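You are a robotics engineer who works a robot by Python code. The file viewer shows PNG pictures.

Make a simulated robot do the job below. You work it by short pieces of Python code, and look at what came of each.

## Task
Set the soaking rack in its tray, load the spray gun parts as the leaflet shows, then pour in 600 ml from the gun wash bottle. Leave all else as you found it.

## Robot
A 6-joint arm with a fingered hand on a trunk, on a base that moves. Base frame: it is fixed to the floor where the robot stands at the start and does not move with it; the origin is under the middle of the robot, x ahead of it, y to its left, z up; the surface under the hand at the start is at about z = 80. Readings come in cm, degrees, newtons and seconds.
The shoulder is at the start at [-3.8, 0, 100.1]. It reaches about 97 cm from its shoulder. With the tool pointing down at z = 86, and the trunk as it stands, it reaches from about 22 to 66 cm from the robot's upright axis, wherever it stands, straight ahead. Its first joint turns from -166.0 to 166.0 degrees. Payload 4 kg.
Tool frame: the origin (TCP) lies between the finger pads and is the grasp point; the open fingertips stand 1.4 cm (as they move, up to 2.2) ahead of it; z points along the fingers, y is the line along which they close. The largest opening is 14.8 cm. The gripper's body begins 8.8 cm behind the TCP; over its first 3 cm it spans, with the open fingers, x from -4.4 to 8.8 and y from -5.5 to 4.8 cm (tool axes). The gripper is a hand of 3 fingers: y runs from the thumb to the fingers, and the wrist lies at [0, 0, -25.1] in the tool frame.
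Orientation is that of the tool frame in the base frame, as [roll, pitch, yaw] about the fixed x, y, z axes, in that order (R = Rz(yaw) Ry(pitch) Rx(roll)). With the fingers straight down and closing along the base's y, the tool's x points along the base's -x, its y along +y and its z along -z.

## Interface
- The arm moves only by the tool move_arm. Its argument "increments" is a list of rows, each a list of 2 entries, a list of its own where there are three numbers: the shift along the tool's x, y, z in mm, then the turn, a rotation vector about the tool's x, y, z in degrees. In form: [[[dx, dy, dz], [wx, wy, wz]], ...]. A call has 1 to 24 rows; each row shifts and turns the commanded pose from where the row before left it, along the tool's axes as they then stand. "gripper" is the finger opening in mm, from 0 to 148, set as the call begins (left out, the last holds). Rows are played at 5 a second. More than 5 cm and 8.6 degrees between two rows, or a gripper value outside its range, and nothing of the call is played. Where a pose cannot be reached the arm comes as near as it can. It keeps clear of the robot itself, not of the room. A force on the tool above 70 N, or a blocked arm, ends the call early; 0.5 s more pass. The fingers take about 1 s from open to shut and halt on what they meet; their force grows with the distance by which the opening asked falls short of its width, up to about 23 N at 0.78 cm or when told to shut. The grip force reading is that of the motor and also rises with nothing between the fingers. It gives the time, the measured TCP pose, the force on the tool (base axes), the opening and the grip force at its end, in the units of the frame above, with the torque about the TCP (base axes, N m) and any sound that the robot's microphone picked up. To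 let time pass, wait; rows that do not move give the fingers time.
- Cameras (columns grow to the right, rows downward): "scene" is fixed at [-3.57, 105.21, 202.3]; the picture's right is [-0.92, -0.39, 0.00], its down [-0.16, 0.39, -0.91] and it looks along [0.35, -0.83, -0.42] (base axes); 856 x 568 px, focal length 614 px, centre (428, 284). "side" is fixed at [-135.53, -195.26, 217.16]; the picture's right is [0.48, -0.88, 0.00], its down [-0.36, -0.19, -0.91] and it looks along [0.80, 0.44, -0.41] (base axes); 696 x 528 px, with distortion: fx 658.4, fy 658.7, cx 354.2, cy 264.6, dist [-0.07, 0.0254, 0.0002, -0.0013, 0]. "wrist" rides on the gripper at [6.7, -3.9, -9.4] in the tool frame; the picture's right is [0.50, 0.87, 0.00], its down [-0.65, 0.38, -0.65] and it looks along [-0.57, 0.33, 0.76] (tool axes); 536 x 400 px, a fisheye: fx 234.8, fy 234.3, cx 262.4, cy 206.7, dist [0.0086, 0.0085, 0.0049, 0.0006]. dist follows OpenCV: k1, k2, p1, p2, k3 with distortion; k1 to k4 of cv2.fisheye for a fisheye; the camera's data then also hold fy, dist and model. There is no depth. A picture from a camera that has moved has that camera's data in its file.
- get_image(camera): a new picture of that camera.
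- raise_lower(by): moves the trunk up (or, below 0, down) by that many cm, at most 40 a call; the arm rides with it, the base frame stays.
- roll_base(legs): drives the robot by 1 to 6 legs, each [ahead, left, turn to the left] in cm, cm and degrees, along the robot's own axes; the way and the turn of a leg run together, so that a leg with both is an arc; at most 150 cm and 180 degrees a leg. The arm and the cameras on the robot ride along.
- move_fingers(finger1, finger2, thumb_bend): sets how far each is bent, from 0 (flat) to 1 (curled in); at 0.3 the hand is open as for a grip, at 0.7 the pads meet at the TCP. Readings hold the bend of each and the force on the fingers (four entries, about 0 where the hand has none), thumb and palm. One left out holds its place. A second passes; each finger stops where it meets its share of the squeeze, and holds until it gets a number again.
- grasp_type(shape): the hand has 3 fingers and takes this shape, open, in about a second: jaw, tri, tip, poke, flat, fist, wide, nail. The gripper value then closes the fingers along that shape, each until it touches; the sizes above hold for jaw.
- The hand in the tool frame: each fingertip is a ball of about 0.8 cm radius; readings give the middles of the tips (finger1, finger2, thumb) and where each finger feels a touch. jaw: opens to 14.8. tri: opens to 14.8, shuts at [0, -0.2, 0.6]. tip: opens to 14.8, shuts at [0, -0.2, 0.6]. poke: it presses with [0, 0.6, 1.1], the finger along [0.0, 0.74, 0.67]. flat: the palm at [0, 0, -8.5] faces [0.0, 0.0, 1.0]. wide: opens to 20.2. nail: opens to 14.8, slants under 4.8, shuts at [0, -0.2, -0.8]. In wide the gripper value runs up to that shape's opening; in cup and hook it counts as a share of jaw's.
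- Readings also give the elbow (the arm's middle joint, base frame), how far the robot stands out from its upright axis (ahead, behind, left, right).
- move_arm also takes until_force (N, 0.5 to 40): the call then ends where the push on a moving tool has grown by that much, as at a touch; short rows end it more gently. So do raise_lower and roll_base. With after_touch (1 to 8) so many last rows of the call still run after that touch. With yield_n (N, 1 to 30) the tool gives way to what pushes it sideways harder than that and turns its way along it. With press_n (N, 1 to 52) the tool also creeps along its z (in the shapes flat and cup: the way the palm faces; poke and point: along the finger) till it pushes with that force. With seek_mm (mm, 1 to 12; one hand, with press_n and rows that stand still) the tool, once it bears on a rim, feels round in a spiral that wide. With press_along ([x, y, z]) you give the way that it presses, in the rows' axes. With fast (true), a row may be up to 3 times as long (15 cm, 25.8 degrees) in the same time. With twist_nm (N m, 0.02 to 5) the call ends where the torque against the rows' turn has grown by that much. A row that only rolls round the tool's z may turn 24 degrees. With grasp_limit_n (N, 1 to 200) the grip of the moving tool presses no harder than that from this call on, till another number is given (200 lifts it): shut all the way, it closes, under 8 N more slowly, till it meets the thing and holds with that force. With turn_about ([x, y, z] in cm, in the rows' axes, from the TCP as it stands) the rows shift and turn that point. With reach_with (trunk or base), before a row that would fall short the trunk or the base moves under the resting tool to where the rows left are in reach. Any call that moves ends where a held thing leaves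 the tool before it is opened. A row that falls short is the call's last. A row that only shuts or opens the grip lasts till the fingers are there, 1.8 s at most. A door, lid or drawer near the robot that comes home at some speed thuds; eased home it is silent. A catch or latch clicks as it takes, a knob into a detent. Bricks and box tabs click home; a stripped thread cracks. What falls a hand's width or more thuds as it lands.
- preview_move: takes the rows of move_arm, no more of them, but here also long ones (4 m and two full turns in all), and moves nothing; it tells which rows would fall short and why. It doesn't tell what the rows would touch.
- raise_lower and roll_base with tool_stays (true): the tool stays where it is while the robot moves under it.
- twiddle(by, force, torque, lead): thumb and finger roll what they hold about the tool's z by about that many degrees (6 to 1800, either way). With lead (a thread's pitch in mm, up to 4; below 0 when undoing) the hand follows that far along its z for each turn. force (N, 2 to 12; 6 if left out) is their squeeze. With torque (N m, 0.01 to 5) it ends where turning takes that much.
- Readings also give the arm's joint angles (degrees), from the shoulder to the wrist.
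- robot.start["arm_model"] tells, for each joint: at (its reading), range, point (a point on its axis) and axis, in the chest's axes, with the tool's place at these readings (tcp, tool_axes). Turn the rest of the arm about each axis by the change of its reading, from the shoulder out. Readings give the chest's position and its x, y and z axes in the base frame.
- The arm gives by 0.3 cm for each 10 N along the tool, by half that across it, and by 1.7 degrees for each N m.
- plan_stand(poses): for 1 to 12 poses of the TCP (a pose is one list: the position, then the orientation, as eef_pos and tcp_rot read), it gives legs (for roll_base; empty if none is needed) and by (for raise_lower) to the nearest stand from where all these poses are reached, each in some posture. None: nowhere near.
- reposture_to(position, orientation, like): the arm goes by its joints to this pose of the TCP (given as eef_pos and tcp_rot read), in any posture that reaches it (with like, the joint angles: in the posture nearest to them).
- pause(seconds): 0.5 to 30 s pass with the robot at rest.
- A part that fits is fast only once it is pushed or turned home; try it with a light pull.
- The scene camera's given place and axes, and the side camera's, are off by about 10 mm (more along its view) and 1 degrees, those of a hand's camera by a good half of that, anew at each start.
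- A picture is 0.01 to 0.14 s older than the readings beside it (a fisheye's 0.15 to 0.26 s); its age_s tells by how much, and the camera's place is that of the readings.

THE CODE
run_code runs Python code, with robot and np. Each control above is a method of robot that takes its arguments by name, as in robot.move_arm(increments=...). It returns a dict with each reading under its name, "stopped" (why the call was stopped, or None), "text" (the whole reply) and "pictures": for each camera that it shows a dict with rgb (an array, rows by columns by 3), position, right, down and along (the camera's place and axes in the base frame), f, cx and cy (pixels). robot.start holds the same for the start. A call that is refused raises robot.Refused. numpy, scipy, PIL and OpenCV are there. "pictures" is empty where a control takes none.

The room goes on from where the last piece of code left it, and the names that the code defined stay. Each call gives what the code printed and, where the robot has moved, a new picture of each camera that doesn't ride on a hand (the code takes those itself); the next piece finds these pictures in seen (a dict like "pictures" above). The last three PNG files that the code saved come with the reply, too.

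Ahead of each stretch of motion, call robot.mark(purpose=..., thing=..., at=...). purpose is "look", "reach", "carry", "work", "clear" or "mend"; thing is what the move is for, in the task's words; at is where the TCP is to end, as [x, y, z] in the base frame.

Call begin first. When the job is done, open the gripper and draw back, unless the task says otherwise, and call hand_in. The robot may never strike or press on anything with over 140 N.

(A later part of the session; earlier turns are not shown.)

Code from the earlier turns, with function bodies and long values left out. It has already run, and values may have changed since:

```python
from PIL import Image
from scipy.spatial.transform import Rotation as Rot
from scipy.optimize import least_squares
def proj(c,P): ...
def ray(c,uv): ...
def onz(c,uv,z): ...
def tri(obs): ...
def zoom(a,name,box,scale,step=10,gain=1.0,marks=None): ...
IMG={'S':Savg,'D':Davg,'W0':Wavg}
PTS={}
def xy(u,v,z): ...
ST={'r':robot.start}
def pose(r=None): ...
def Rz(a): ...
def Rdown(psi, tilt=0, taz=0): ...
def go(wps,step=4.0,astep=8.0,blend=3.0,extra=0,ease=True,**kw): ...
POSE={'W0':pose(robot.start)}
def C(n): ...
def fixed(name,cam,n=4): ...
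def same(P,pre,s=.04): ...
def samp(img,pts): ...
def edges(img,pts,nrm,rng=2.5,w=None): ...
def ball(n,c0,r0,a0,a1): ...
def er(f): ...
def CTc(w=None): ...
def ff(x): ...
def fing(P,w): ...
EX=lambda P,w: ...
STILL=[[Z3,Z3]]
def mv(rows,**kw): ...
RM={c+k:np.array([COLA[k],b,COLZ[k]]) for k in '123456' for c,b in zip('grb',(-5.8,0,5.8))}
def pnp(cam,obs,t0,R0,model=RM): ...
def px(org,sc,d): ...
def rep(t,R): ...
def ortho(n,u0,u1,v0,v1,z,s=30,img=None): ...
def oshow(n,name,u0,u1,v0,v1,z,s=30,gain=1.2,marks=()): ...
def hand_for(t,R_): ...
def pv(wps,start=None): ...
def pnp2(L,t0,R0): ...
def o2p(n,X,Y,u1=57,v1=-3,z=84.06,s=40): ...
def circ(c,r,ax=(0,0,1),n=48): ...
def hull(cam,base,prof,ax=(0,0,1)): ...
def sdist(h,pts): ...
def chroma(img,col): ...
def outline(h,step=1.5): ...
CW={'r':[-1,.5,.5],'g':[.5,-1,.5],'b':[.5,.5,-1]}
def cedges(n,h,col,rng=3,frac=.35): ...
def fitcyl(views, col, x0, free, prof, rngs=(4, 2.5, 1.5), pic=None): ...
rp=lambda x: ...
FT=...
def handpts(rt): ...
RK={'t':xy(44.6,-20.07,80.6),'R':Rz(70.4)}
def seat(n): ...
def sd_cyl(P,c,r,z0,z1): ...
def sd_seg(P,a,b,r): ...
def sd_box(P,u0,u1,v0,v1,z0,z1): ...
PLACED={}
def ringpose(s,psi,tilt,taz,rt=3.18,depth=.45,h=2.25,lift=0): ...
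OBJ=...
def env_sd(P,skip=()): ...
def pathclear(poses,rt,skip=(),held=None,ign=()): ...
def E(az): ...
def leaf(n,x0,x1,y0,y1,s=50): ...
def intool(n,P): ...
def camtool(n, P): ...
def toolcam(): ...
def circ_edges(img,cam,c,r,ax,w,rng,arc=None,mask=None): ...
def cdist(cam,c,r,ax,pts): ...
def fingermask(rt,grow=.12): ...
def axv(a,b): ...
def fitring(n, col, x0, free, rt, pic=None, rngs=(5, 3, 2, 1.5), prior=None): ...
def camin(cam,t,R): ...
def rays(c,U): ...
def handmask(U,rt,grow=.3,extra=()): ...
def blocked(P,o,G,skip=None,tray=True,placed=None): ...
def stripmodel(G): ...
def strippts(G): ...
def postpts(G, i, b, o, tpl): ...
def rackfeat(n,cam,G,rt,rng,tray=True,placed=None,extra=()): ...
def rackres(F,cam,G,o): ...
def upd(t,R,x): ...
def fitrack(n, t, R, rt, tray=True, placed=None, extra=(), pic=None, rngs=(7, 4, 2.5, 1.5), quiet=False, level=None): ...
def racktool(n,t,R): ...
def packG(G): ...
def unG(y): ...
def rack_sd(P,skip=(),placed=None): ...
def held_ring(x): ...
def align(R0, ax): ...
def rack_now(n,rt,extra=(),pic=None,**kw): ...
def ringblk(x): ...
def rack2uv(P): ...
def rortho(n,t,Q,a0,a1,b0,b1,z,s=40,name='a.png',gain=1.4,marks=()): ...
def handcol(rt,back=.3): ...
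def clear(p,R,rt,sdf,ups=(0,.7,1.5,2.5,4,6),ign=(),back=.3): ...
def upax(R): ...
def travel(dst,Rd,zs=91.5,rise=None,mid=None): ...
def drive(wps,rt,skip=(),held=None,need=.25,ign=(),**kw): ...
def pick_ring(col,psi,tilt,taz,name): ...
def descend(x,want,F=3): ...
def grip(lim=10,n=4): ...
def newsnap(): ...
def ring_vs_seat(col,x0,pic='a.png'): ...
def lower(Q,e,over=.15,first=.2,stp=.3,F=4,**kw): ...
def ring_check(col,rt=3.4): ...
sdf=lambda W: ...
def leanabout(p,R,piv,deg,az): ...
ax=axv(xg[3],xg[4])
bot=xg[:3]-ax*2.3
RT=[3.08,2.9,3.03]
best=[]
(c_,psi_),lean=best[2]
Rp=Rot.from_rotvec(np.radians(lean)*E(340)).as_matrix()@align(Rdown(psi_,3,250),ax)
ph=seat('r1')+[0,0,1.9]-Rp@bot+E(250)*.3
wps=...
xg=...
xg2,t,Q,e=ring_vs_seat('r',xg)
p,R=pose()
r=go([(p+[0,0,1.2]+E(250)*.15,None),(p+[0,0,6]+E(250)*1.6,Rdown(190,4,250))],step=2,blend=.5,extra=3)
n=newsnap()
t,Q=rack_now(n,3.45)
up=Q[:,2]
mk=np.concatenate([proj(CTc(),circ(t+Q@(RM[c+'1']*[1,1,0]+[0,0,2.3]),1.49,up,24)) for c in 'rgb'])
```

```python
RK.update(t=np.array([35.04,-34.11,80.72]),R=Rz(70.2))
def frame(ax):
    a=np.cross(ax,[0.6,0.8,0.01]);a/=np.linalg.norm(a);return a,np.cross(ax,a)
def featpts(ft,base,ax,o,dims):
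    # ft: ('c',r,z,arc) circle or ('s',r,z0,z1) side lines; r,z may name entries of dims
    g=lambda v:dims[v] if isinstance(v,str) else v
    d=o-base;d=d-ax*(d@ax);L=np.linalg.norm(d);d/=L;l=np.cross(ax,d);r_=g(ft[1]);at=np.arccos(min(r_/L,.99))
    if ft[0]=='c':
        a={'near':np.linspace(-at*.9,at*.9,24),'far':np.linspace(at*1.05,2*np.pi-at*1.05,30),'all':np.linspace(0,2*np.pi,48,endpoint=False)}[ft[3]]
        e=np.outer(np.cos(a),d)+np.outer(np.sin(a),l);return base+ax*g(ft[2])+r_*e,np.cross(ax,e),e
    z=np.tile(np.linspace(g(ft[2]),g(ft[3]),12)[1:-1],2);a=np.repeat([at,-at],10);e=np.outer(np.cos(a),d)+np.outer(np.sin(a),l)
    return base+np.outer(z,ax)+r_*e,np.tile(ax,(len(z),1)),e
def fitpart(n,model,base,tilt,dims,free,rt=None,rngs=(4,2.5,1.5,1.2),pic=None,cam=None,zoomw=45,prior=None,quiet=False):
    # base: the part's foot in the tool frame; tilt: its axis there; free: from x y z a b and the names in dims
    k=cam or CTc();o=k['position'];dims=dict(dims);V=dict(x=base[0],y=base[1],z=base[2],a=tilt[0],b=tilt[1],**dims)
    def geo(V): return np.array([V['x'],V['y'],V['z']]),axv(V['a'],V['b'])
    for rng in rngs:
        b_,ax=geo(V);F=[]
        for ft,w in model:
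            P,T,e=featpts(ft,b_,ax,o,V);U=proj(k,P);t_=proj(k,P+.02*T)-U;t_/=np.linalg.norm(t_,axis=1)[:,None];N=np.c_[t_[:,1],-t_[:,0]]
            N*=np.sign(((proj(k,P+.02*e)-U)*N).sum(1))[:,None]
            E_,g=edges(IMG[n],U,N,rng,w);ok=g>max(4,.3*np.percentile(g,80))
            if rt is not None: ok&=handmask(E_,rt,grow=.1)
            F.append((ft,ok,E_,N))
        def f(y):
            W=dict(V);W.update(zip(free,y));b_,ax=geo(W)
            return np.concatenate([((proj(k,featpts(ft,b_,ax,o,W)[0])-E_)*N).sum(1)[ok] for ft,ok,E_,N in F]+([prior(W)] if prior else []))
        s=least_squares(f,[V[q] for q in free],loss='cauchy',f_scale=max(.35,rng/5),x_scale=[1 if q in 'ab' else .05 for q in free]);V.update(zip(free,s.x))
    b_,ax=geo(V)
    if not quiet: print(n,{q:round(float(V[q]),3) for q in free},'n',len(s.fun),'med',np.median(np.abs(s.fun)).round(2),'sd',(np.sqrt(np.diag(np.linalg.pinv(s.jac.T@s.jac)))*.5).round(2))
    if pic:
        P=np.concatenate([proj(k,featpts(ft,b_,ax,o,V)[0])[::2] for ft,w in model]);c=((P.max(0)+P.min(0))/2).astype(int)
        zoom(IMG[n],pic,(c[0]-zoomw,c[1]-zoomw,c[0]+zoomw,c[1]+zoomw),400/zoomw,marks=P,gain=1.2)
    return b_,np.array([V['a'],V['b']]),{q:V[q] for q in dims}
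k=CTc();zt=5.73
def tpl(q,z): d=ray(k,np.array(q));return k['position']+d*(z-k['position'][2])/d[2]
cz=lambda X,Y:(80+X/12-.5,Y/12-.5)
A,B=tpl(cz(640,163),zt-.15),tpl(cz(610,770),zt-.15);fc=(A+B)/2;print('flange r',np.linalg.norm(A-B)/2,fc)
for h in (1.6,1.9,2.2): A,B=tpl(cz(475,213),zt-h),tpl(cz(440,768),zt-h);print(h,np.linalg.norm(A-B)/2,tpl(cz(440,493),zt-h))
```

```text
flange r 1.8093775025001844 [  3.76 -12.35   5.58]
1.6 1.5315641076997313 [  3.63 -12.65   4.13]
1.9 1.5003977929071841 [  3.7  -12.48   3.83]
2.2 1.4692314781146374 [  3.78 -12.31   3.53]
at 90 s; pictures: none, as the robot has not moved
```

```python
def capmodel(col):
    w=np.array(CW[col]);gold={'b':[.5,.5,-1],'r':[-.3,1,-.7],'g':[1,-.4,-.6]}[col];gold=np.array(gold);G=np.array([.6,.4,-1])
    return [(('c','rb','z0','near'),gold),(('c','rb','z1','near'),-gold),(('s','rb','z0','z1'),None),(('c','rb','H','far'),-G),(('c','rf',.15,'near'),-G)]
CAPD=dict(rb=1.47,z0=.5,z1=1.9,H=2.1,rf=1.8)
p,R=POSE['W11'];b_,tl,CAPD=fitpart('W11',capmodel('b'),[3.78,-12.33,5.73],upax(R),CAPD,['x','y','rb','z0','z1','H','rf'],pic='a.png');print(p+R@b_)
capb=p+R@b_
H=CAPD['H']
h1,h2=tpl(cz(120,518),zt-H-1.2),tpl(cz(540,503),zt-H-1.2);print('horn tops',h1,h2,b_,[tpl(cz(*q),zt-H) for q in((322,432),(322,565),(668,425),(668,580))])
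d=R@(tpl(cz(668,502),zt-H)-tpl(cz(322,500),zt-H));print('horn azimuth blue',np.degrees(np.arctan2(d[1],d[0]))%180)
p,R=POSE['W36'];n='W36';c0=camtool(n,np.r_[PTS['cap_r'][:2],80.1])
b_,tl,_=fitpart(n,capmodel('r'),c0,upax(R),CAPD,['x','y'],rngs=(8,5,3,1.5),pic='b.png');capr=p+R@b_;print(capr)
```

```text
W11 {'x': 3.743, 'y': -12.332, 'rb': 1.403, 'z0': 0.344, 'z1': 1.835, 'H': 2.194, 'rf': 1.749} n 113 med 0.11 sd [0.02 0.04 0.01 0.08 0.08 0.07 0.03]
[ 24.   -57.41  79.99]
horn tops [  3.44 -13.42   2.34] [  4.19 -11.08   2.34] [  3.74 -12.33   5.73] [array([  3.88, -13.13,   3.54]), array([  3.2 , -12.89,   3.54]), array([  4.51, -11.15,   3.54]), array([  3.76, -10.85,   3.54])]
horn azimuth blue 27.008579398264466
W36 {'x': -10.144, 'y': -0.232} n 117 med 0.23 sd [0.01 0.01]
[ 53.01 -67.86  80.14]
at 90 s; pictures: a.png, b.png
```

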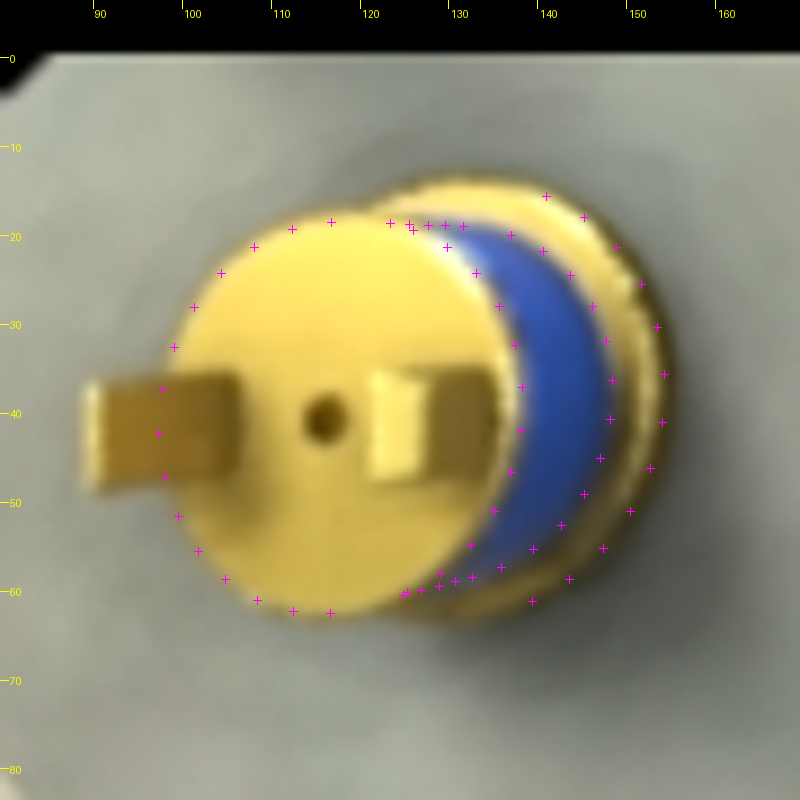

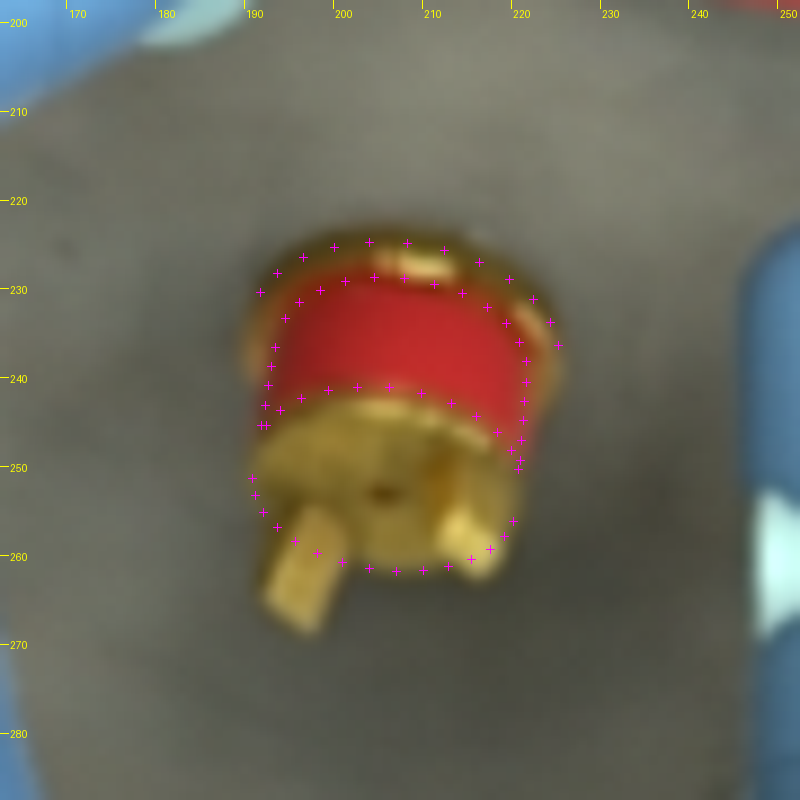

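```python
import inspect
print(pose())
print(list(IMG.keys()))
print(CAPD, CW)
print(OBJ)
print(PTS)
```

```text
(array([ 37.75, -26.7 ,  89.31]), array([[-0.94,  0.34,  0.02],
       [ 0.34,  0.94,  0.07],
       [ 0.  ,  0.07, -1.  ]]))
['S', 'D', 'W0', 'W1', 'W2', 'S2', 'D2', 'W3', 'S3', 'D3', 'W4', 'W5', 'W6', 'W7', 'W8', 'S4', 'D4', 'W9', 'W10', 'W11', 'W12', 'W13', 'W14', 'W15', 'W16', 'W17', 'W18', 'W19', 'W28', 'W30', 'W31', 'W32', 'W33', 'W34', 'W35', 'W36', 'W37', 'W38', 'W39', 'W40']
{'rb': np.float64(1.403176090234718), 'z0': np.float64(0.34425252319871325), 'z1': np.float64(1.8348028927578015), 'H': np.float64(2.193928243417989), 'rf': np.float64(1.7494133333781625)} {'r': [-1, 0.5, 0.5], 'g': [0.5, -1, 0.5], 'b': [0.5, 0.5, -1]}
{'cap_b': (array([ 24., -57.]), 1.7, 83.6), 'cap_r': (array([ 52.99, -67.65]), 1.7, 83.6), 'cap_g': (array([ 80.62, -18.04]), 1.7, 83.6), 'knob_b': (array([ 50.29, -37.54]), 1.05, 83.7), 'knob_r': (array([ 18.82, -53.35]), 1.05, 83.7), 'knob_g': (array([ 74.55, -14.25]), 1.05, 83.7), 'needle_r': (array([ 56.29, -40.31]), 0.45, 94.2), 'valve_r': (array([ 59.97, -29.52]), 0.65, 84.9), 'noz_r': (array([ 58.68, -33.11]), 0.95, 85.3), 'needle_g': (array([ 62.37, -22.4 ]), 0.45, 94.2), 'valve_g': (array([ 61.29, -25.96]), 0.65, 84.9), 'noz_g': (array([ 57.33, -36.68]), 0.95, 85.3), 'needle_b': (array([ 64.2, -19. ]), 0.45, 94.2), 'valve_b': (array([ 65.25, -15.32]), 0.65, 84.9), 'noz_b': (array([ 66.58, -11.7 ]), 0.95, 85.3), 'can1': (array([76.94,  2.33]), 6, 93), 'can2': (array([90.14,  0.61]), 6, 93), 'bottle': (array([73.5 , 17.73]), 4.3, 106)}
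{'rc_gf': array([ 57.55, -23.46,  80.19]), 'rc_bf': array([63.47, -6.97, 80.19]), 'rc_bn': array([39.47,  1.73, 80.17]), 'rc_gn': array([ 33.52, -14.88,  80.16]), 'g1': array([ 55.53, -19.64,  81.18]), 'r1': array([ 57.41, -14.14,  81.18]), 'b1': array([59.33, -8.7 , 81.17]), 'g2': array([ 50.42, -17.78,  81.43]), 'r2': array([ 52.37, -12.32,  81.41]), 'b2': array([54.31, -6.87, 81.4 ]), 'g3': array([ 46.36, -16.33,  81.93]), 'r3': array([ 48.31, -10.88,  81.92]), 'b3': array([50.24, -5.39, 81.91]), 'g4': array([ 43.38, -15.24,  85.13]), 'r4': array([45.31, -9.79, 85.12]), 'b4': array([47.26, -4.33, 85.13]), 'g5': array([ 40.45, -14.18,  83.12]), 'r5': array([42.38, -8.74, 83.14]), 'b5': array([44.34, -3.3 , 83.14]), 'b6': array([41.09, -2.05, 82.45]), 'hf1': array([ 61.08, -12.59,  87.01]), 'hf2': array([ 59.15, -17.56,  87.33]), 't_pp': array([ 48.35, -24.76,  84.05]), 't_pm': array([ 39.23, -49.67,  84.06]), 't_mm': array([ 21.64, -43.47,  84.06]), 't_mp': array([ 30.92, -18.4 ,  84.06]), 'knob_b': array([ 50.29, -37.54,  83.63]), 'ring_b': array([ 34.38, -59.25,  81.92]), 'blk_mm': array([ 53.33, -40.62,  81.21]), 'ring_r': array([ 43.12, -62.98,  81.91]), 'blk_pm': array([ 57.35, -42.66,  82.86]), 'lf_br': array([ 53.  , -61.23,  80.2 ]), 'needle_r': array([ 56.29, -40.31,  91.91]), 'cap_r': array([ 52.99, -67.65,  80.72]), 'lf_bl': array([ 68.3 , -22.26,  80.21]), 'needle_g': array([ 62.37, -22.4 ,  91.9 ]), 'needle_b': array([ 64.2 , -19.  ,  91.91]), 'knob_g': array([ 74.55, -14.25,  83.63]), 'valve_b': array([ 65.25, -15.32,  83.93]), 'valve_g': array([ 61.29, -25.96,  83.92]), 'valve_r': array([ 59.97, -29.52,  83.94]), 'noz_b': array([ 66.58, -11.7 ,  84.03]), 'noz_r': array([ 58.68, -33.11,  84.02]), 'noz_g': array([ 57.33, -36.68,  84.03]), 'cap_g': array([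 80.62, -18.04,  80.66]), 'o_red': array([49.22,  8.08, 81.8 ]), 'o_blue': array([57.13,  7.88, 83.91]), 'o_sil': array([55.82,  4.11, 83.8 ]), 'o_red2': array([58.48, 11.61, 84.75]), 'ring_g': array([ 51.36, -49.51,  81.91]), 'g6': array([ 37.17, -13.  ,  82.44]), 'r6': array([39.13, -7.52, 82.44]), 'ft1': array([ 27.91, -24.02, 109.93]), 'ft2': array([ 42.37, -24.03, 109.95]), 'ftt': array([ 35.14, -36.55, 109.97]), 'ng2': array([ 44.67, -14.92,  81.45]), 'nb3': array([44.74, -2.49, 81.91]), 'nr3': array([42.69, -7.96, 81.91]), 'nb4': array([41.77, -1.39, 85.12]), 'nr4': array([39.72, -6.81, 85.12]), 'ng5': array([ 34.77, -11.07,  83.11]), 'nrc_gf': array([ 51.67, -20.73,  80.19]), 'nr5': array([36.82, -5.69, 83.14]), 'nb5': array([38.89, -0.28, 83.14]), 'nrc_gn': array([ 27.85, -11.66,  80.15]), 'ng1': array([ 49.72, -16.87,  81.17]), 'cap_b': array([ 24.  , -57.  ,  80.26]), 'knob_r': array([ 18.82, -53.35,  83.67])}
at 90 s; pictures: none, as the robot has not moved
```

```python
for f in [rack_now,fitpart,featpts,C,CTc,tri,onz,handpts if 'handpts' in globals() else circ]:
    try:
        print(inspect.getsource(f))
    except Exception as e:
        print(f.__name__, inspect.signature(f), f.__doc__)
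n=newsnap();print(n)
fixed('S5','scene');fixed('D5','side')
Image.fromarray(IMG['S5']).save('s.png');Image.fromarray(IMG['D5']).save('d.png');Image.fromarray(IMG[n]).resize((1072,800),Image.BICUBIC).save('w.png')
```

```text
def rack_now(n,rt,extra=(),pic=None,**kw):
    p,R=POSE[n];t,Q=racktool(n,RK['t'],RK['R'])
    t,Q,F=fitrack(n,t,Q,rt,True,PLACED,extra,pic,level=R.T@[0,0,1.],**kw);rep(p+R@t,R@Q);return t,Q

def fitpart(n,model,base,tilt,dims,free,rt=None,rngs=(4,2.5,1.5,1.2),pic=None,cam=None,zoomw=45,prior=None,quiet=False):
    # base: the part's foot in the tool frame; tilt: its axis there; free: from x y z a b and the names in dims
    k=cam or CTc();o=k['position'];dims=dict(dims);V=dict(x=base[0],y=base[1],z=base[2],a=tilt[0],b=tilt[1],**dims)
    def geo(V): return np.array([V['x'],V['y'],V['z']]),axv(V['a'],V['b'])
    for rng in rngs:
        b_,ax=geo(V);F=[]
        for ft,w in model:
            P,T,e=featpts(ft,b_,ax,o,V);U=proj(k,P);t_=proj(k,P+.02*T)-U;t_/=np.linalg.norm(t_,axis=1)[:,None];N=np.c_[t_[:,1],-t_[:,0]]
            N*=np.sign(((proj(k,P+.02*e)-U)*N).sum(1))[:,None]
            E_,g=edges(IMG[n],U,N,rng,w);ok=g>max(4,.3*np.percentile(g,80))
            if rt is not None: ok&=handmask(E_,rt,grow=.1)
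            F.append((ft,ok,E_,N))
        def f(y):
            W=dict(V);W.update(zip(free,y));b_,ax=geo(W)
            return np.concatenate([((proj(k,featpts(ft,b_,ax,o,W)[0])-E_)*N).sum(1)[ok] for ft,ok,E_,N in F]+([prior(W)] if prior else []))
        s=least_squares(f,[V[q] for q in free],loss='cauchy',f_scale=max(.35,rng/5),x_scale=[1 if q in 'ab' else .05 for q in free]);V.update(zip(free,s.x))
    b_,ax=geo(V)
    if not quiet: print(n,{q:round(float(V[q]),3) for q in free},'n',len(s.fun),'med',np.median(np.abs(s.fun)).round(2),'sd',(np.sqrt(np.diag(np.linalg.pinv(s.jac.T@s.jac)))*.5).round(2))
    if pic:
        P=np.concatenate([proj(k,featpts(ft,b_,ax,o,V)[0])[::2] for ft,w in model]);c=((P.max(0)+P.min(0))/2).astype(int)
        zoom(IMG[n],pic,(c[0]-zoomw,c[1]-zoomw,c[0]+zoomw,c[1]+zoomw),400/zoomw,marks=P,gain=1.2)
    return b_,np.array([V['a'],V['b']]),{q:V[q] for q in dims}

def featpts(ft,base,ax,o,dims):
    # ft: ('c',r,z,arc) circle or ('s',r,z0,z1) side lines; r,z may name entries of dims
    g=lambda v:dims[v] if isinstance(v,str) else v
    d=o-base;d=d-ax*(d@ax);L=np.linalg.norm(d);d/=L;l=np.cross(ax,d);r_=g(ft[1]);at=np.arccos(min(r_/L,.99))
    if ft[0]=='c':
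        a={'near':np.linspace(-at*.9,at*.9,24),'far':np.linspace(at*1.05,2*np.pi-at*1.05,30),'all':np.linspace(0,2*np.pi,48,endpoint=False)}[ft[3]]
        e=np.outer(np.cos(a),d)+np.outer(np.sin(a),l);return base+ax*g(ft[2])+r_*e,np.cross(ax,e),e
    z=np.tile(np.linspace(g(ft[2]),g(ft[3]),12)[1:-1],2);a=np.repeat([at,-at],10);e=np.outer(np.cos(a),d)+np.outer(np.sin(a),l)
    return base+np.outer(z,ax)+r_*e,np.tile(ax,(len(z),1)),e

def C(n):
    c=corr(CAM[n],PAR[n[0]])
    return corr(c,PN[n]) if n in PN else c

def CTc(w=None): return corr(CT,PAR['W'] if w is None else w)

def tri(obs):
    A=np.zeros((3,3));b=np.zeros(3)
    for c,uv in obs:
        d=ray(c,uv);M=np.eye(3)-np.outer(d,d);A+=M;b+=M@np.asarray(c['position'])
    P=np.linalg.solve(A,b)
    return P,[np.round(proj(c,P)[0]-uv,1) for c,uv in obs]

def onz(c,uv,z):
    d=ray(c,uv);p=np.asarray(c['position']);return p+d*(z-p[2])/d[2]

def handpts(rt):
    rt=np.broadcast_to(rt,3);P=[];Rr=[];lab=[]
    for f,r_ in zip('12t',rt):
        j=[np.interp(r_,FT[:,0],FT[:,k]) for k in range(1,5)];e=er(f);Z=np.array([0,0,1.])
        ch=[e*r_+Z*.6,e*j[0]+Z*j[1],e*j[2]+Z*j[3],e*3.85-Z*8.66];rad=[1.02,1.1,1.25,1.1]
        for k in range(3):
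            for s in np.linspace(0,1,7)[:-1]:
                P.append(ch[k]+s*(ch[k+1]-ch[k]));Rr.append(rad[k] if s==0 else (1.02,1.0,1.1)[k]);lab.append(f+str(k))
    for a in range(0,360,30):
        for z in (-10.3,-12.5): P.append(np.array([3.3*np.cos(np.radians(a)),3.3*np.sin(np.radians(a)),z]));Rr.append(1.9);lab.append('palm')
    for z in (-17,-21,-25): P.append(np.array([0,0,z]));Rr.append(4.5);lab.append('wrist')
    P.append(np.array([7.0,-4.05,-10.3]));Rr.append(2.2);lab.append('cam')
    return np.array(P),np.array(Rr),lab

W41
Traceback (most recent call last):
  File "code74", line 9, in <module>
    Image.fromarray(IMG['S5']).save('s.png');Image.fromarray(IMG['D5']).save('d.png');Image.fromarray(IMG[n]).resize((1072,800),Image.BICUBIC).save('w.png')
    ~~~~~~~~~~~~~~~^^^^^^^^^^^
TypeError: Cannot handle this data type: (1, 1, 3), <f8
at 90 s; pictures: none, as the robot has not moved
```

```python
def u8(a,g=1.): return np.clip(np.asarray(a,float)*g,0,255).astype(np.uint8)
Image.fromarray(u8(IMG['S5'])).resize((1712,1136),Image.BICUBIC).save('s.png');Image.fromarray(u8(IMG['D5'])).resize((1392,1056),Image.BICUBIC).save('d.png');Image.fromarray(u8(IMG['W41'])).resize((1072,800),Image.BICUBIC).save('w.png')
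```

```text
at 90 s; pictures: s.png, d.png, w.png
```

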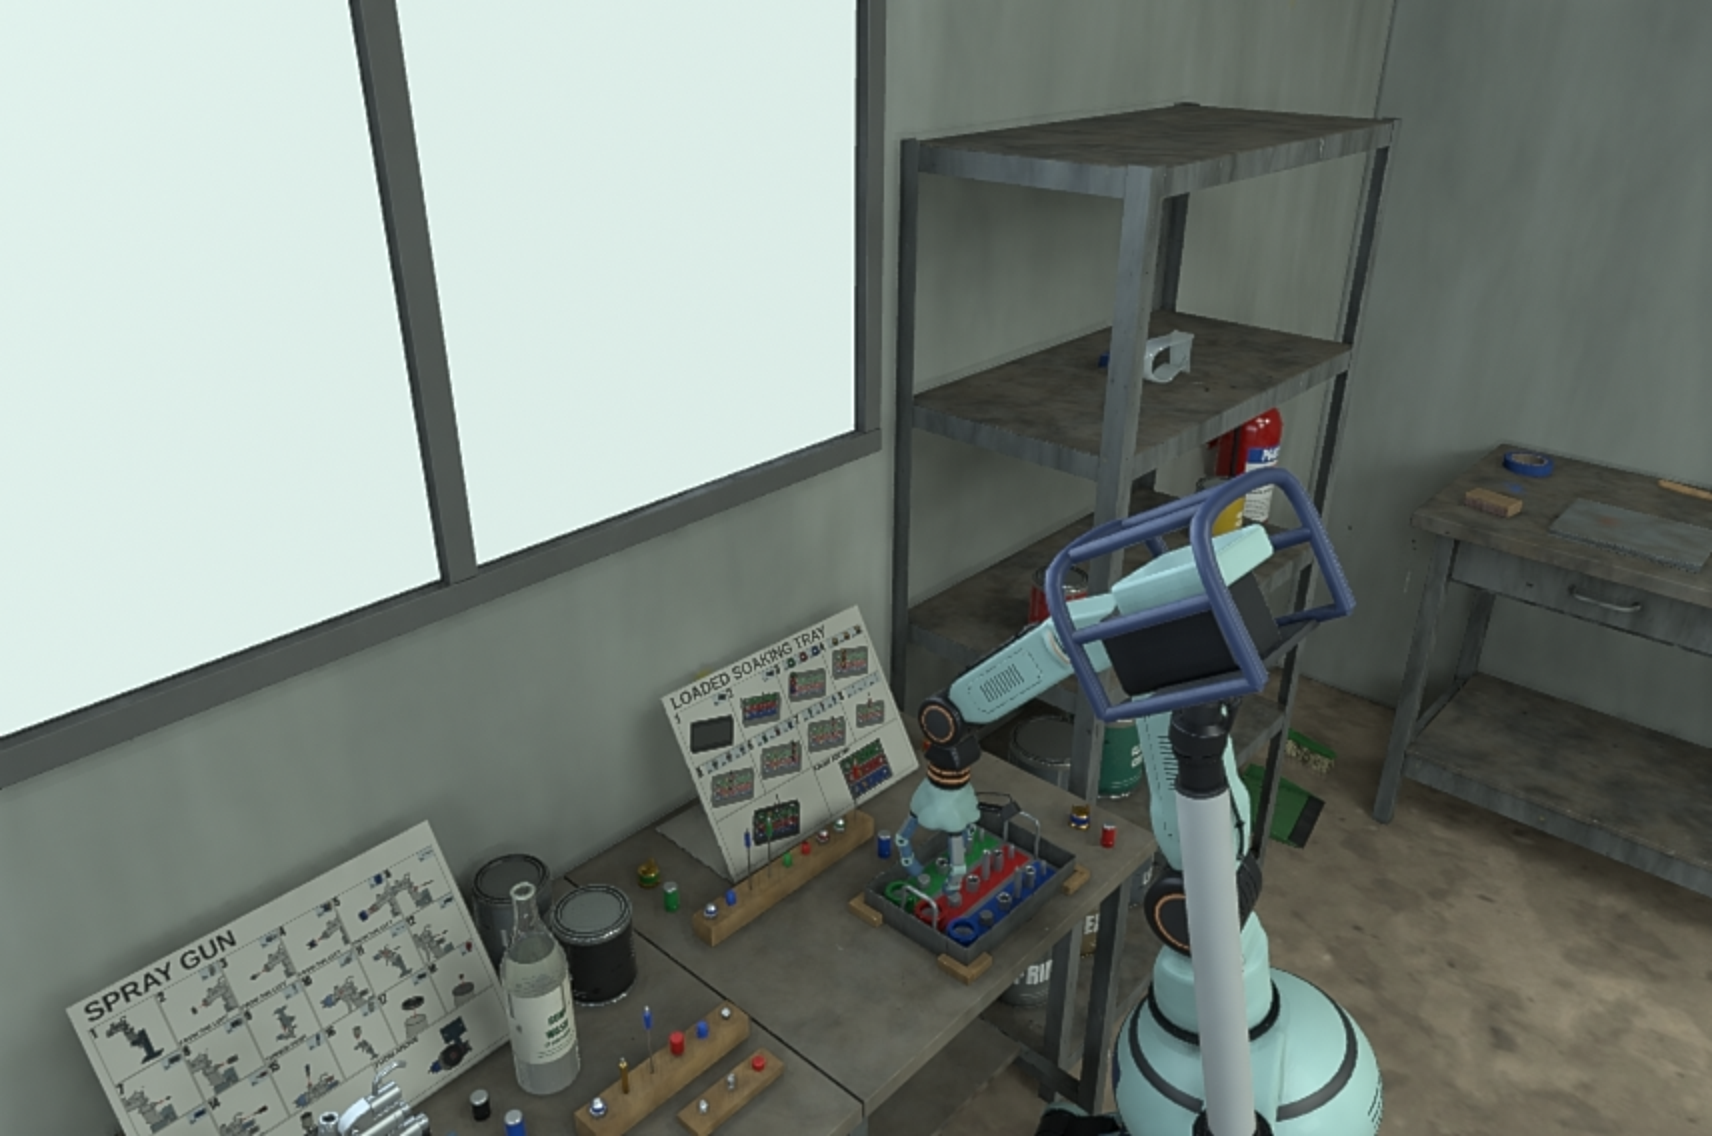

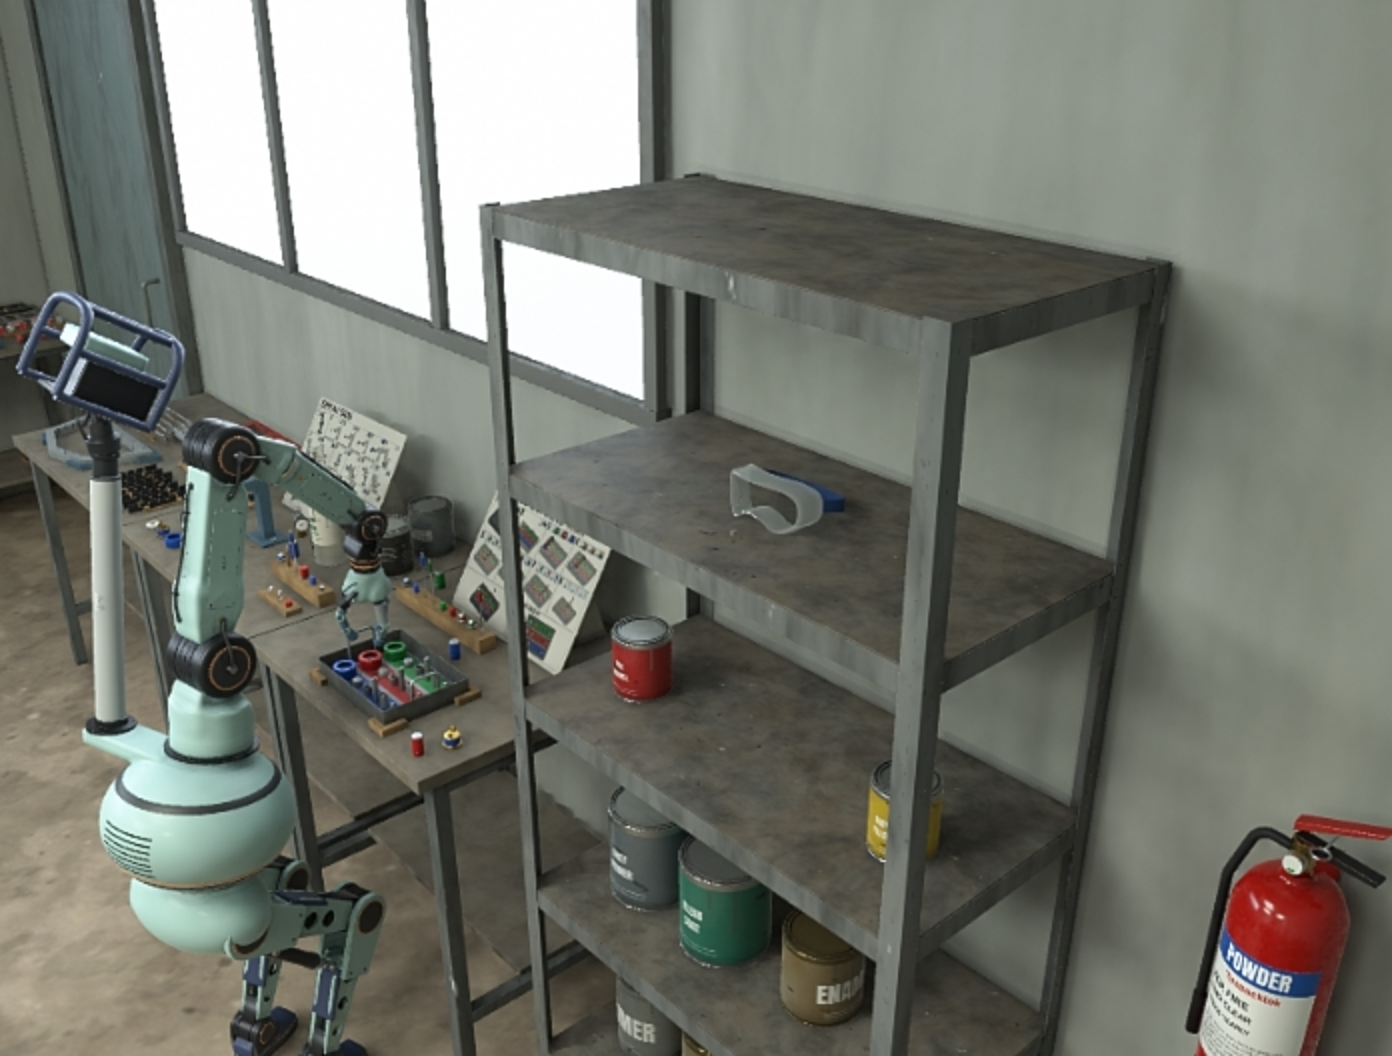

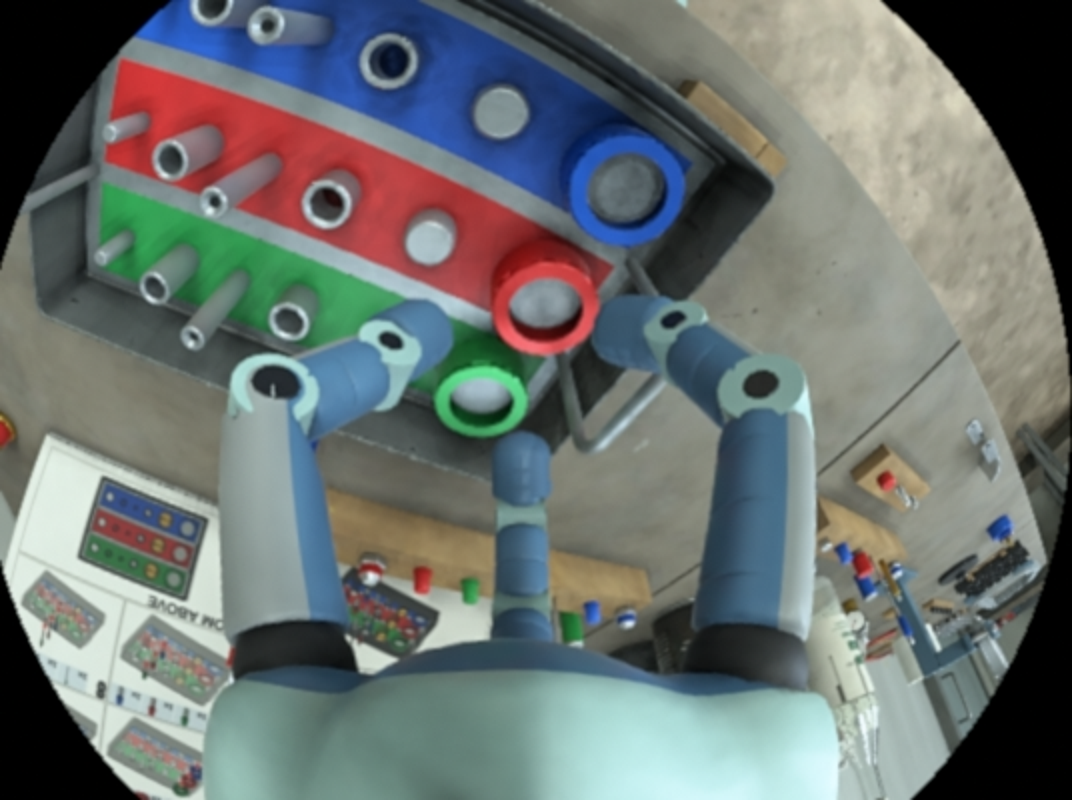

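```python
def scan(name,rt,h,depth,psis=range(0,120,5),tilts=((0,0),),placed=None):
    out=[]
    for psi in psis:
        for t,az in tilts:
            p,R=ringpose(seat(name),psi,t,az,rt=rt,depth=depth,h=h)
            c=clear(p,R,rt,lambda W:rack_sd(W,(name,),placed),ign=('plate',))
            out.append((c,psi,t,az))
    return out
for name,pl in (('b2',{}),('r2',{'b2':(1.8,3.4)}),('g2',{'b2':(1.8,3.4),'r2':(1.8,3.4)})):
    o=scan(name,2.55,2.19,.65,placed={**PLACED,**pl})
    print(name,[(x[1],x[0]) for x in o])
print(ST['r']['joint angles'])
# earlier pictures of the caps
for nm,P in (('cap_b',np.r_[capb[:2],82]),('cap_r',np.r_[capr[:2],82]),('cap_g',PTS['cap_g']+[0,0,1.3])):
    L=[]
    for n in IMG:
        if n[0]!='W':continue
        c=C(n);d=P-c['position'];q=proj(c,P)[0]
        if 10<q[0]<526 and 10<q[1]<390 and np.hypot(*(q-[262,206]))<270: L.append((round(np.linalg.norm(d)),n,q.round().tolist()))
    print(nm,sorted(L)[:10])
```

```text
b2 [(0, (-0.85, 'wnear', '2back')), (5, (-0.85, 'wnear', '2back')), (10, (-0.87, 'b1', 'tback')), (15, (-0.85, 'b1', 'tback')), (20, (-0.8, 'b1', 'tback')), (25, (-0.8, 'b1', 'tback')), (30, (-0.61, 'b1', 'tback')), (35, (-0.35, 'b1', 'tback')), (40, (-0.07, 'b1', 'tback')), (45, (0.11, 'b3', '20')), (50, (-0.15, 'b3', '2back')), (55, (-0.4, 'b3', '2back')), (60, (-0.61, 'b3', '2back')), (65, (-0.76, 'b3', '2back')), (70, (-0.82, 'b3', '2back')), (75, (-0.85, 'wnear', 'tback')), (80, (-0.85, 'wnear', 'tback')), (85, (-0.9, 'wnear', 'tback')), (90, (-0.89, 'wnear', 't1')), (95, (-0.89, 'wnear', 't0')), (100, (-0.91, 'wnear', 't0')), (105, (-0.89, 'wnear', 't0')), (110, (-0.89, 'wnear', 't1')), (115, (-0.9, 'wnear', 'tback'))]
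r2 [(0, (-0.8, 'r1', 'tback')), (5, (-0.84, 'r1', 'tback')), (10, (-0.87, 'r1', 'tback')), (15, (-0.85, 'r1', 'tback')), (20, (-0.8, 'r1', 'tback')), (25, (-0.8, 'r1', 'tback')), (30, (-0.61, 'r1', 'tback')), (35, (-0.35, 'r1', 'tback')), (40, (-0.07, 'r1', 'tback')), (45, (0.11, 'r3', '20')), (50, (-0.15, 'r3', '2back')), (55, (-0.4, 'r3', '2back')), (60, (-0.61, 'r3', '2back')), (65, (-0.76, 'r3', '2back')), (70, (-0.82, 'r3', '2back')), (75, (-0.77, 'r3', '2back')), (80, (-0.63, 'r3', '2back')), (85, (-0.49, 'b2', 'tback')), (90, (-0.72, 'b2', 'tback')), (95, (-0.87, 'b2', 'tback')), (100, (-0.87, 'b2', 'tback')), (105, (-0.87, 'b2', 'tback')), (110, (-0.74, 'b2', 'tback')), (115, (-0.8, 'r1', '1back'))]
g2 [(0, (-0.8, 'g1', 'tback')), (5, (-0.84, 'g1', 'tback')), (10, (-0.87, 'g1', 'tback')), (15, (-0.85, 'wfar', '1back')), (20, (-0.86, 'wfar', '1back')), (25, (-0.89, 'wfar', '1back')), (30, (-0.89, 'wfar', '11')), (35, (-0.9, 'wfar', '10')), (40, (-0.92, 'wfar', '10')), (45, (-0.9, 'wfar', '10')), (50, (-0.89, 'wfar', '11')), (55, (-0.89, 'wfar', '1back')), (60, (-0.86, 'wfar', '1back')), (65, (-0.85, 'wfar', '1back')), (70, (-0.82, 'g3', '2back')), (75, (-0.77, 'g3', '2back')), (80, (-0.63, 'g3', '2back')), (85, (-0.49, 'r2', 'tback')), (90, (-0.72, 'r2', 'tback')), (95, (-0.87, 'r2', 'tback')), (100, (-0.87, 'r2', 'tback')), (105, (-0.87, 'r2', 'tback')), (110, (-0.74, 'r2', 'tback')), (115, (-0.8, 'g1', '1back'))]
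[10.7, -2.9, 0.0, 127.8, 9.2, 44.0, -87.5]
cap_b [(12, 'W15', [135.0, 63.0]), (14, 'W12', [91.0, 45.0]), (15, 'W14', [94.0, 45.0]), (17, 'W11', [115.0, 40.0]), (18, 'W13', [129.0, 40.0])]
cap_r [(21, 'W37', [206.0, 275.0]), (22, 'W34', [223.0, 280.0]), (22, 'W36', [206.0, 250.0]), (24, 'W30', [52.0, 208.0]), (24, 'W33', [221.0, 253.0]), (25, 'W28', [67.0, 187.0]), (25, 'W35', [216.0, 247.0]), (29, 'W12', [317.0, 308.0]), (29, 'W14', [317.0, 306.0]), (30, 'W11', [314.0, 288.0])]
cap_g [(44, 'W2', [330.0, 314.0]), (48, 'W4', [332.0, 351.0]), (49, 'W3', [331.0, 342.0]), (49, 'W31', [221.0, 321.0]), (49, 'W32', [220.0, 325.0]), (49, 'W5', [330.0, 343.0]), (51, 'W1', [286.0, 285.0]), (51, 'W28', [422.0, 297.0]), (51, 'W30', [426.0, 310.0]), (53, 'W39', [256.0, 342.0])]
at 90 s; pictures: none, as the robot has not moved
```

```python
print(FT)
tl=[(0,0)]+[(t,az) for t in (5,10,15,20) for az in range(0,360,30)]
for name,pl in (('b2',{}),('r2',{}),('r2',{'b2':(1.5,3.4)}),('g2',{'b2':(1.5,3.4),'r2':(1.5,3.4)})):
    o=scan(name,2.5,2.19,.6,psis=range(0,120,5),tilts=tl,placed={**PLACED,**pl})
    for t in (0,5,10,15,20):
        b=sorted([x for x in o if x[2]==t],key=lambda x:-x[0][0])[:3];print(name,t,b)
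def crop(n,P,w=30,s=6,g=1.2):
    q=proj(C(n),np.array(P,float))[0].round().astype(int)
    return Image.fromarray(u8(IMG[n],g)).crop((q[0]-w,q[1]-w,q[0]+w,q[1]+w)).resize((int(2*w*s),int(2*w*s)),Image.BICUBIC)
def sheet(ims,name,cols=4):
    w=max(i.width for i in ims);h=max(i.height for i in ims);rows=-(-len(ims)//cols);S=Image.new('RGB',(w*min(cols,len(ims)),h*rows))
    for k,i in enumerate(ims):S.paste(i,((k%cols)*w,(k//cols)*h))
    S.save(name)
sheet([crop(n,np.r_[capb[:2],81.5],50,3.6) for n in ('W15','W12','W11','W13')]+[crop(n,np.r_[capr[:2],81.5],30,6) for n in ('W37','W34','W36','W30')],'a.png')
```

```text
[[ 0.9   2.5  -1.15  4.35 -3.8 ]
 [ 1.5   2.9  -1.3   4.7  -3.95]
 [ 2.55  3.65 -1.45  5.2  -4.2 ]
 [ 4.    4.76 -1.75  5.9  -4.6 ]
 [ 8.35  7.65 -1.8   6.55 -4.75]]
b2 0 [((0.13, 'b3', '2back'), 45, 0, 0), ((-0.05, 'b1', 'tback'), 40, 0, 0), ((-0.13, 'b3', '2back'), 50, 0, 0)]
b2 5 [((0.12, 'b3', '2back'), 45, 5, 0), ((0.12, 'b1', 't0'), 45, 5, 120), ((0.12, 'b3', '20'), 45, 5, 150)]
b2 10 [((0.12, 'b3', '20'), 40, 10, 240), ((0.1, 'b1', 'tback'), 40, 10, 210), ((0.05, 'b3', '20'), 40, 10, 270)]
b2 15 [((-0.0, 'b3', '21'), 40, 15, 240), ((-0.07, 'b1', 'tback'), 35, 15, 270), ((-0.1, 'r2', '1back'), 40, 15, 300)]
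b2 20 [((-0.04, 'b3', '21'), 35, 20, 270), ((-0.18, 'b1', 'tback'), 30, 20, 270), ((-0.19, 'r2', '1back'), 50, 20, 0)]
r2 0 [((0.13, 'r3', '2back'), 45, 0, 0), ((0.11, 'r3', '2back'), 95, 0, 0), ((-0.03, 'r1', '1back'), 100, 0, 0)]
r2 5 [((0.13, 'r1', '10'), 95, 5, 30), ((0.12, 'r3', '2back'), 45, 5, 0), ((0.12, 'r1', 't0'), 45, 5, 120)]
r2 10 [((0.13, 'r3', '20'), 45, 10, 150), ((0.13, 'r3', '20'), 100, 10, 270), ((0.12, 'r3', '20'), 40, 10, 240)]
r2 15 [((0.17, 'r1', 'tback'), 40, 15, 210), ((0.17, 'r1', '1back'), 100, 15, 300), ((0.16, 'r1', 't1'), 45, 15, 150)]
r2 20 [((0.18, 'r3', '21'), 40, 20, 210), ((0.17, 'r1', '1back'), 100, 20, 300), ((0.11, 'r1', 'tback'), 40, 20, 180)]
r2 0 [((0.13, 'r3', '2back'), 45, 0, 0), ((-0.05, 'r1', 'tback'), 40, 0, 0), ((-0.13, 'r3', '2back'), 50, 0, 0)]
r2 5 [((0.12, 'r3', '2back'), 45, 5, 0), ((0.12, 'r1', 't0'), 45, 5, 120), ((0.12, 'r3', '20'), 45, 5, 150)]
r2 10 [((0.13, 'r3', '20'), 45, 10, 150), ((0.12, 'r3', '20'), 40, 10, 240), ((0.1, 'r1', 'tback'), 40, 10, 210)]
r2 15 [((0.17, 'r1', 'tback'), 40, 15, 210), ((0.16, 'r1', 't1'), 45, 15, 150), ((0.09, 'r1', 'tback'), 40, 15, 180)]
r2 20 [((0.18, 'r3', '21'), 40, 20, 210), ((0.11, 'r1', 'tback'), 40, 20, 180), ((0.11, 'b2', 'tback'), 100, 20, 300)]
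g2 0 [((-0.39, 'g3', '2back'), 85, 0, 0), ((-0.39, 'r2', 'tback'), 90, 0, 0), ((-0.54, 'r2', 'tback'), 95, 0, 0)]
g2 5 [((-0.21, 'r2', 'tback'), 90, 5, 0), ((-0.23, 'r2', 'tback'), 90, 5, 330), ((-0.24, 'r2', 'tback'), 90, 5, 30)]
g2 10 [((-0.18, 'wfar', '11'), 95, 10, 330), ((-0.19, 'r2', 'tback'), 100, 10, 330), ((-0.21, 'r2', 'tback'), 90, 10, 60)]
g2 15 [((-0.14, 'wfar', '11'), 95, 15, 300), ((-0.25, 'g3', '2back'), 85, 15, 90), ((-0.31, 'r2', 'tback'), 95, 15, 60)]
g2 20 [((-0.24, 'wfar', '11'), 85, 20, 90), ((-0.32, 'g3', '2back'), 55, 20, 150), ((-0.33, 'g3', '21'), 95, 20, 270)]
at 90 s; pictures: a.png
```

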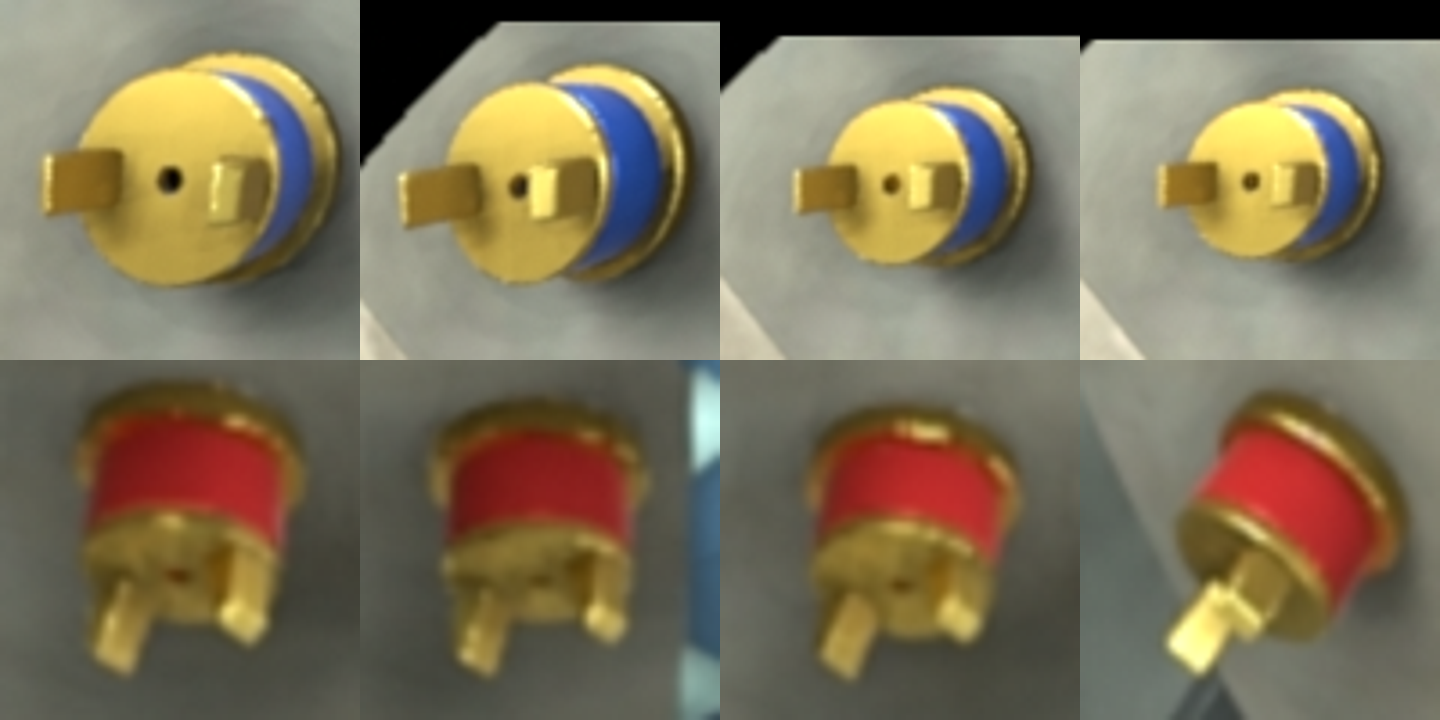

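```python
def cpx(n,P,w,s,xy_):
    q=proj(C(n),np.array(P,float))[0].round().astype(int);return q-w+np.array(xy_)/s-.5
Pr=np.r_[capr[:2],81.5];Pb=np.r_[capb[:2],81.5]
A,e=tri([(C('W37'),cpx('W37',Pr,30,6,(115,302))),(C('W30'),cpx('W30',Pr,30,6,(108,298)))]);print(A,e)
for n,a,b in (('W37',(115,302),(250,267)),('W34',(120,305),(248,268)),('W36',(120,308),(240,268)),('W30',(108,298),(158,260))):
    A=onz(C(n),cpx(n,Pr,30,6,a),83.45);B=onz(C(n),cpx(n,Pr,30,6,b),83.45);print(n,(A+B)/2,np.linalg.norm(A-B),np.degrees(np.arctan2(*(B-A)[1::-1])))
for n,a,b in (('W15',(46,184),(225,192)),('W12',(43,200),(183,192)),('W11',(77,190),(200,183))):
    A=onz(C(n),cpx(n,Pb,50,3.6,a),83.45);B=onz(C(n),cpx(n,Pb,50,3.6,b),83.45);print(n,(A+B)/2,np.linalg.norm(A-B),np.degrees(np.arctan2(*(B-A)[1::-1])))
XTRA={}
def capx(name,az=70):
    s=seat(name);return [(s+k*E(az)*.95+[0,0,2.2],s+k*E(az)*1.3+[0,0,3.15],.38) for k in(1,-1)]
_rack_sd0=rack_sd
def rack_sd(P,skip=(),placed=None):
    D=_rack_sd0(P,skip,placed);pl=(PLACED if placed is None else placed)
    for n in pl:
        if n in skip: continue
        if n[1]=='2':
            D[n]=np.minimum(D[n],sd_cyl(P,seat(n),1.8,RK['t'][2],RK['t'][2]+.35))
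            for a,b,r_ in capx(n): D[n]=np.minimum(D[n],sd_seg(P,a,b,r_))
    return D
cp=(1.42,2.19)
for name,pl in (('b2',{}),('r2',{'b2':cp}),('g2',{'b2':cp,'r2':cp})):
  for rt in (2.2,2.5):
    o=scan(name,rt,2.19,.6,psis=range(30,110,2),placed={**PLACED,**pl})
    print(name,rt,sorted(o,key=lambda x:-x[0][0])[:4])
```

```text
[ 53.7  -68.99  83.2 ] [array([-0.1,  0.5]), array([ 0.2, -0.5])]
W37 [ 52.68 -67.67  83.45] 2.380129908689262 111.95475080310896
W34 [ 52.66 -67.76  83.45] 2.3055929482863036 112.97121183800215
W36 [ 53.12 -67.77  83.45] 2.3180941999861218 112.48266576615312
W30 [ 52.97 -67.46  83.45] 2.348439777910608 113.74480038899986
W15 [ 24.16 -57.19  83.45] 2.375826591721174 28.095554896423344
W12 [ 24.17 -57.27  83.45] 2.4317693971770082 27.575055479549533
W11 [ 24.24 -57.21  83.45] 2.35433373708641 29.007765848725153
b2 2.2 [((0.27, 'b1', 'tback'), 44, 0, 0), ((0.19, 'b3', '2back'), 46, 0, 0), ((0.17, 'b1', 'tback'), 42, 0, 0), ((0.1, 'b3', '2back'), 48, 0, 0)]
b2 2.5 [((0.18, 'b1', 't0'), 44, 0, 0), ((0.08, 'b3', '2back'), 46, 0, 0), ((0.06, 'b1', 'tback'), 42, 0, 0), ((-0.03, 'b3', '2back'), 48, 0, 0)]
r2 2.2 [((0.27, 'r1', 'tback'), 44, 0, 0), ((0.24, 'b2', 'tback'), 96, 0, 0), ((0.19, 'r3', '2back'), 46, 0, 0), ((0.19, 'r1', '1back'), 98, 0, 0)]
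r2 2.5 [((0.18, 'r1', 't0'), 44, 0, 0), ((0.08, 'r3', '2back'), 46, 0, 0), ((0.08, 'b2', 'tback'), 96, 0, 0), ((0.06, 'r1', 'tback'), 42, 0, 0)]
g2 2.2 [((0.24, 'r2', 'tback'), 96, 0, 0), ((0.19, 'g1', '1back'), 98, 0, 0), ((0.17, 'g3', '2back'), 94, 0, 0), ((0.08, 'g3', '2back'), 92, 0, 0)]
g2 2.5 [((0.08, 'r2', 'tback'), 96, 0, 0), ((0.06, 'g3', '2back'), 94, 0, 0), ((0.06, 'r2', 'tback'), 98, 0, 0), ((-0.03, 'g1', '1back'), 100, 0, 0)]
at 90 s; pictures: none, as the robot has not moved
```

```python
capb=np.array([24.15,-57.25,80.1]);OBJ['cap_b']=(capb[:2],1.7,83.6)
dst=np.r_[capb[:2],85.9];Rd=Rdown(122)
w=travel(dst,Rd,zs=91.0)
robot.mark(purpose='reach',thing='blue air cap',at=[24.15,-57.25,82.3])
r=drive(w,3.3,extra=3,gripper=42)
n=newsnap();p,R=pose()
b0=camtool(n,capb);f,tl_,dm=fitpart(n,capmodel('b'),b0,upax(R),CAPD,'xyz',rt=3.15,rngs=(8,5,3,2,1.2),pic='a.png',zoomw=60)
print(n,b0,f,p+R@f)
Image.fromarray(u8(IMG[n])).resize((1072,800),Image.BICUBIC).save('w.png')
```

```text
clearance (1.07, 'cap_b', '1tip', 10) rows 11
t 92.4 pos [ 24.24 -57.45  85.99] uv [ 42.43 -45.69] psi 122.0 zax [-0.003, -0.005, -1.0] F [-0.4, -0.1, -0.3] T [0.01, 0.03, -0.02] w 4.25 gf 0.1 ff [0.1, 0.0, 0.1, 0.0, 0.0, 0.1] q [60.5, 12.7, 0.0, 119.8, 14.2, 42.7, -72.5] STOP: None
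   > mean force: [-0.32, -0.39, 0.02]
   > joints allow a turn about the tool's z of: [240.0, -100.0]
W44 {'x': 0.263, 'y': -0.172, 'z': 5.771} n 117 med 0.2 sd [0.02 0.01 0.06]
W44 [0.32 0.18 5.73] [ 0.26 -0.17  5.77] [ 24.04 -57.22  80.22]
at 92 s; pictures: scene, side, a.png, w.png
```

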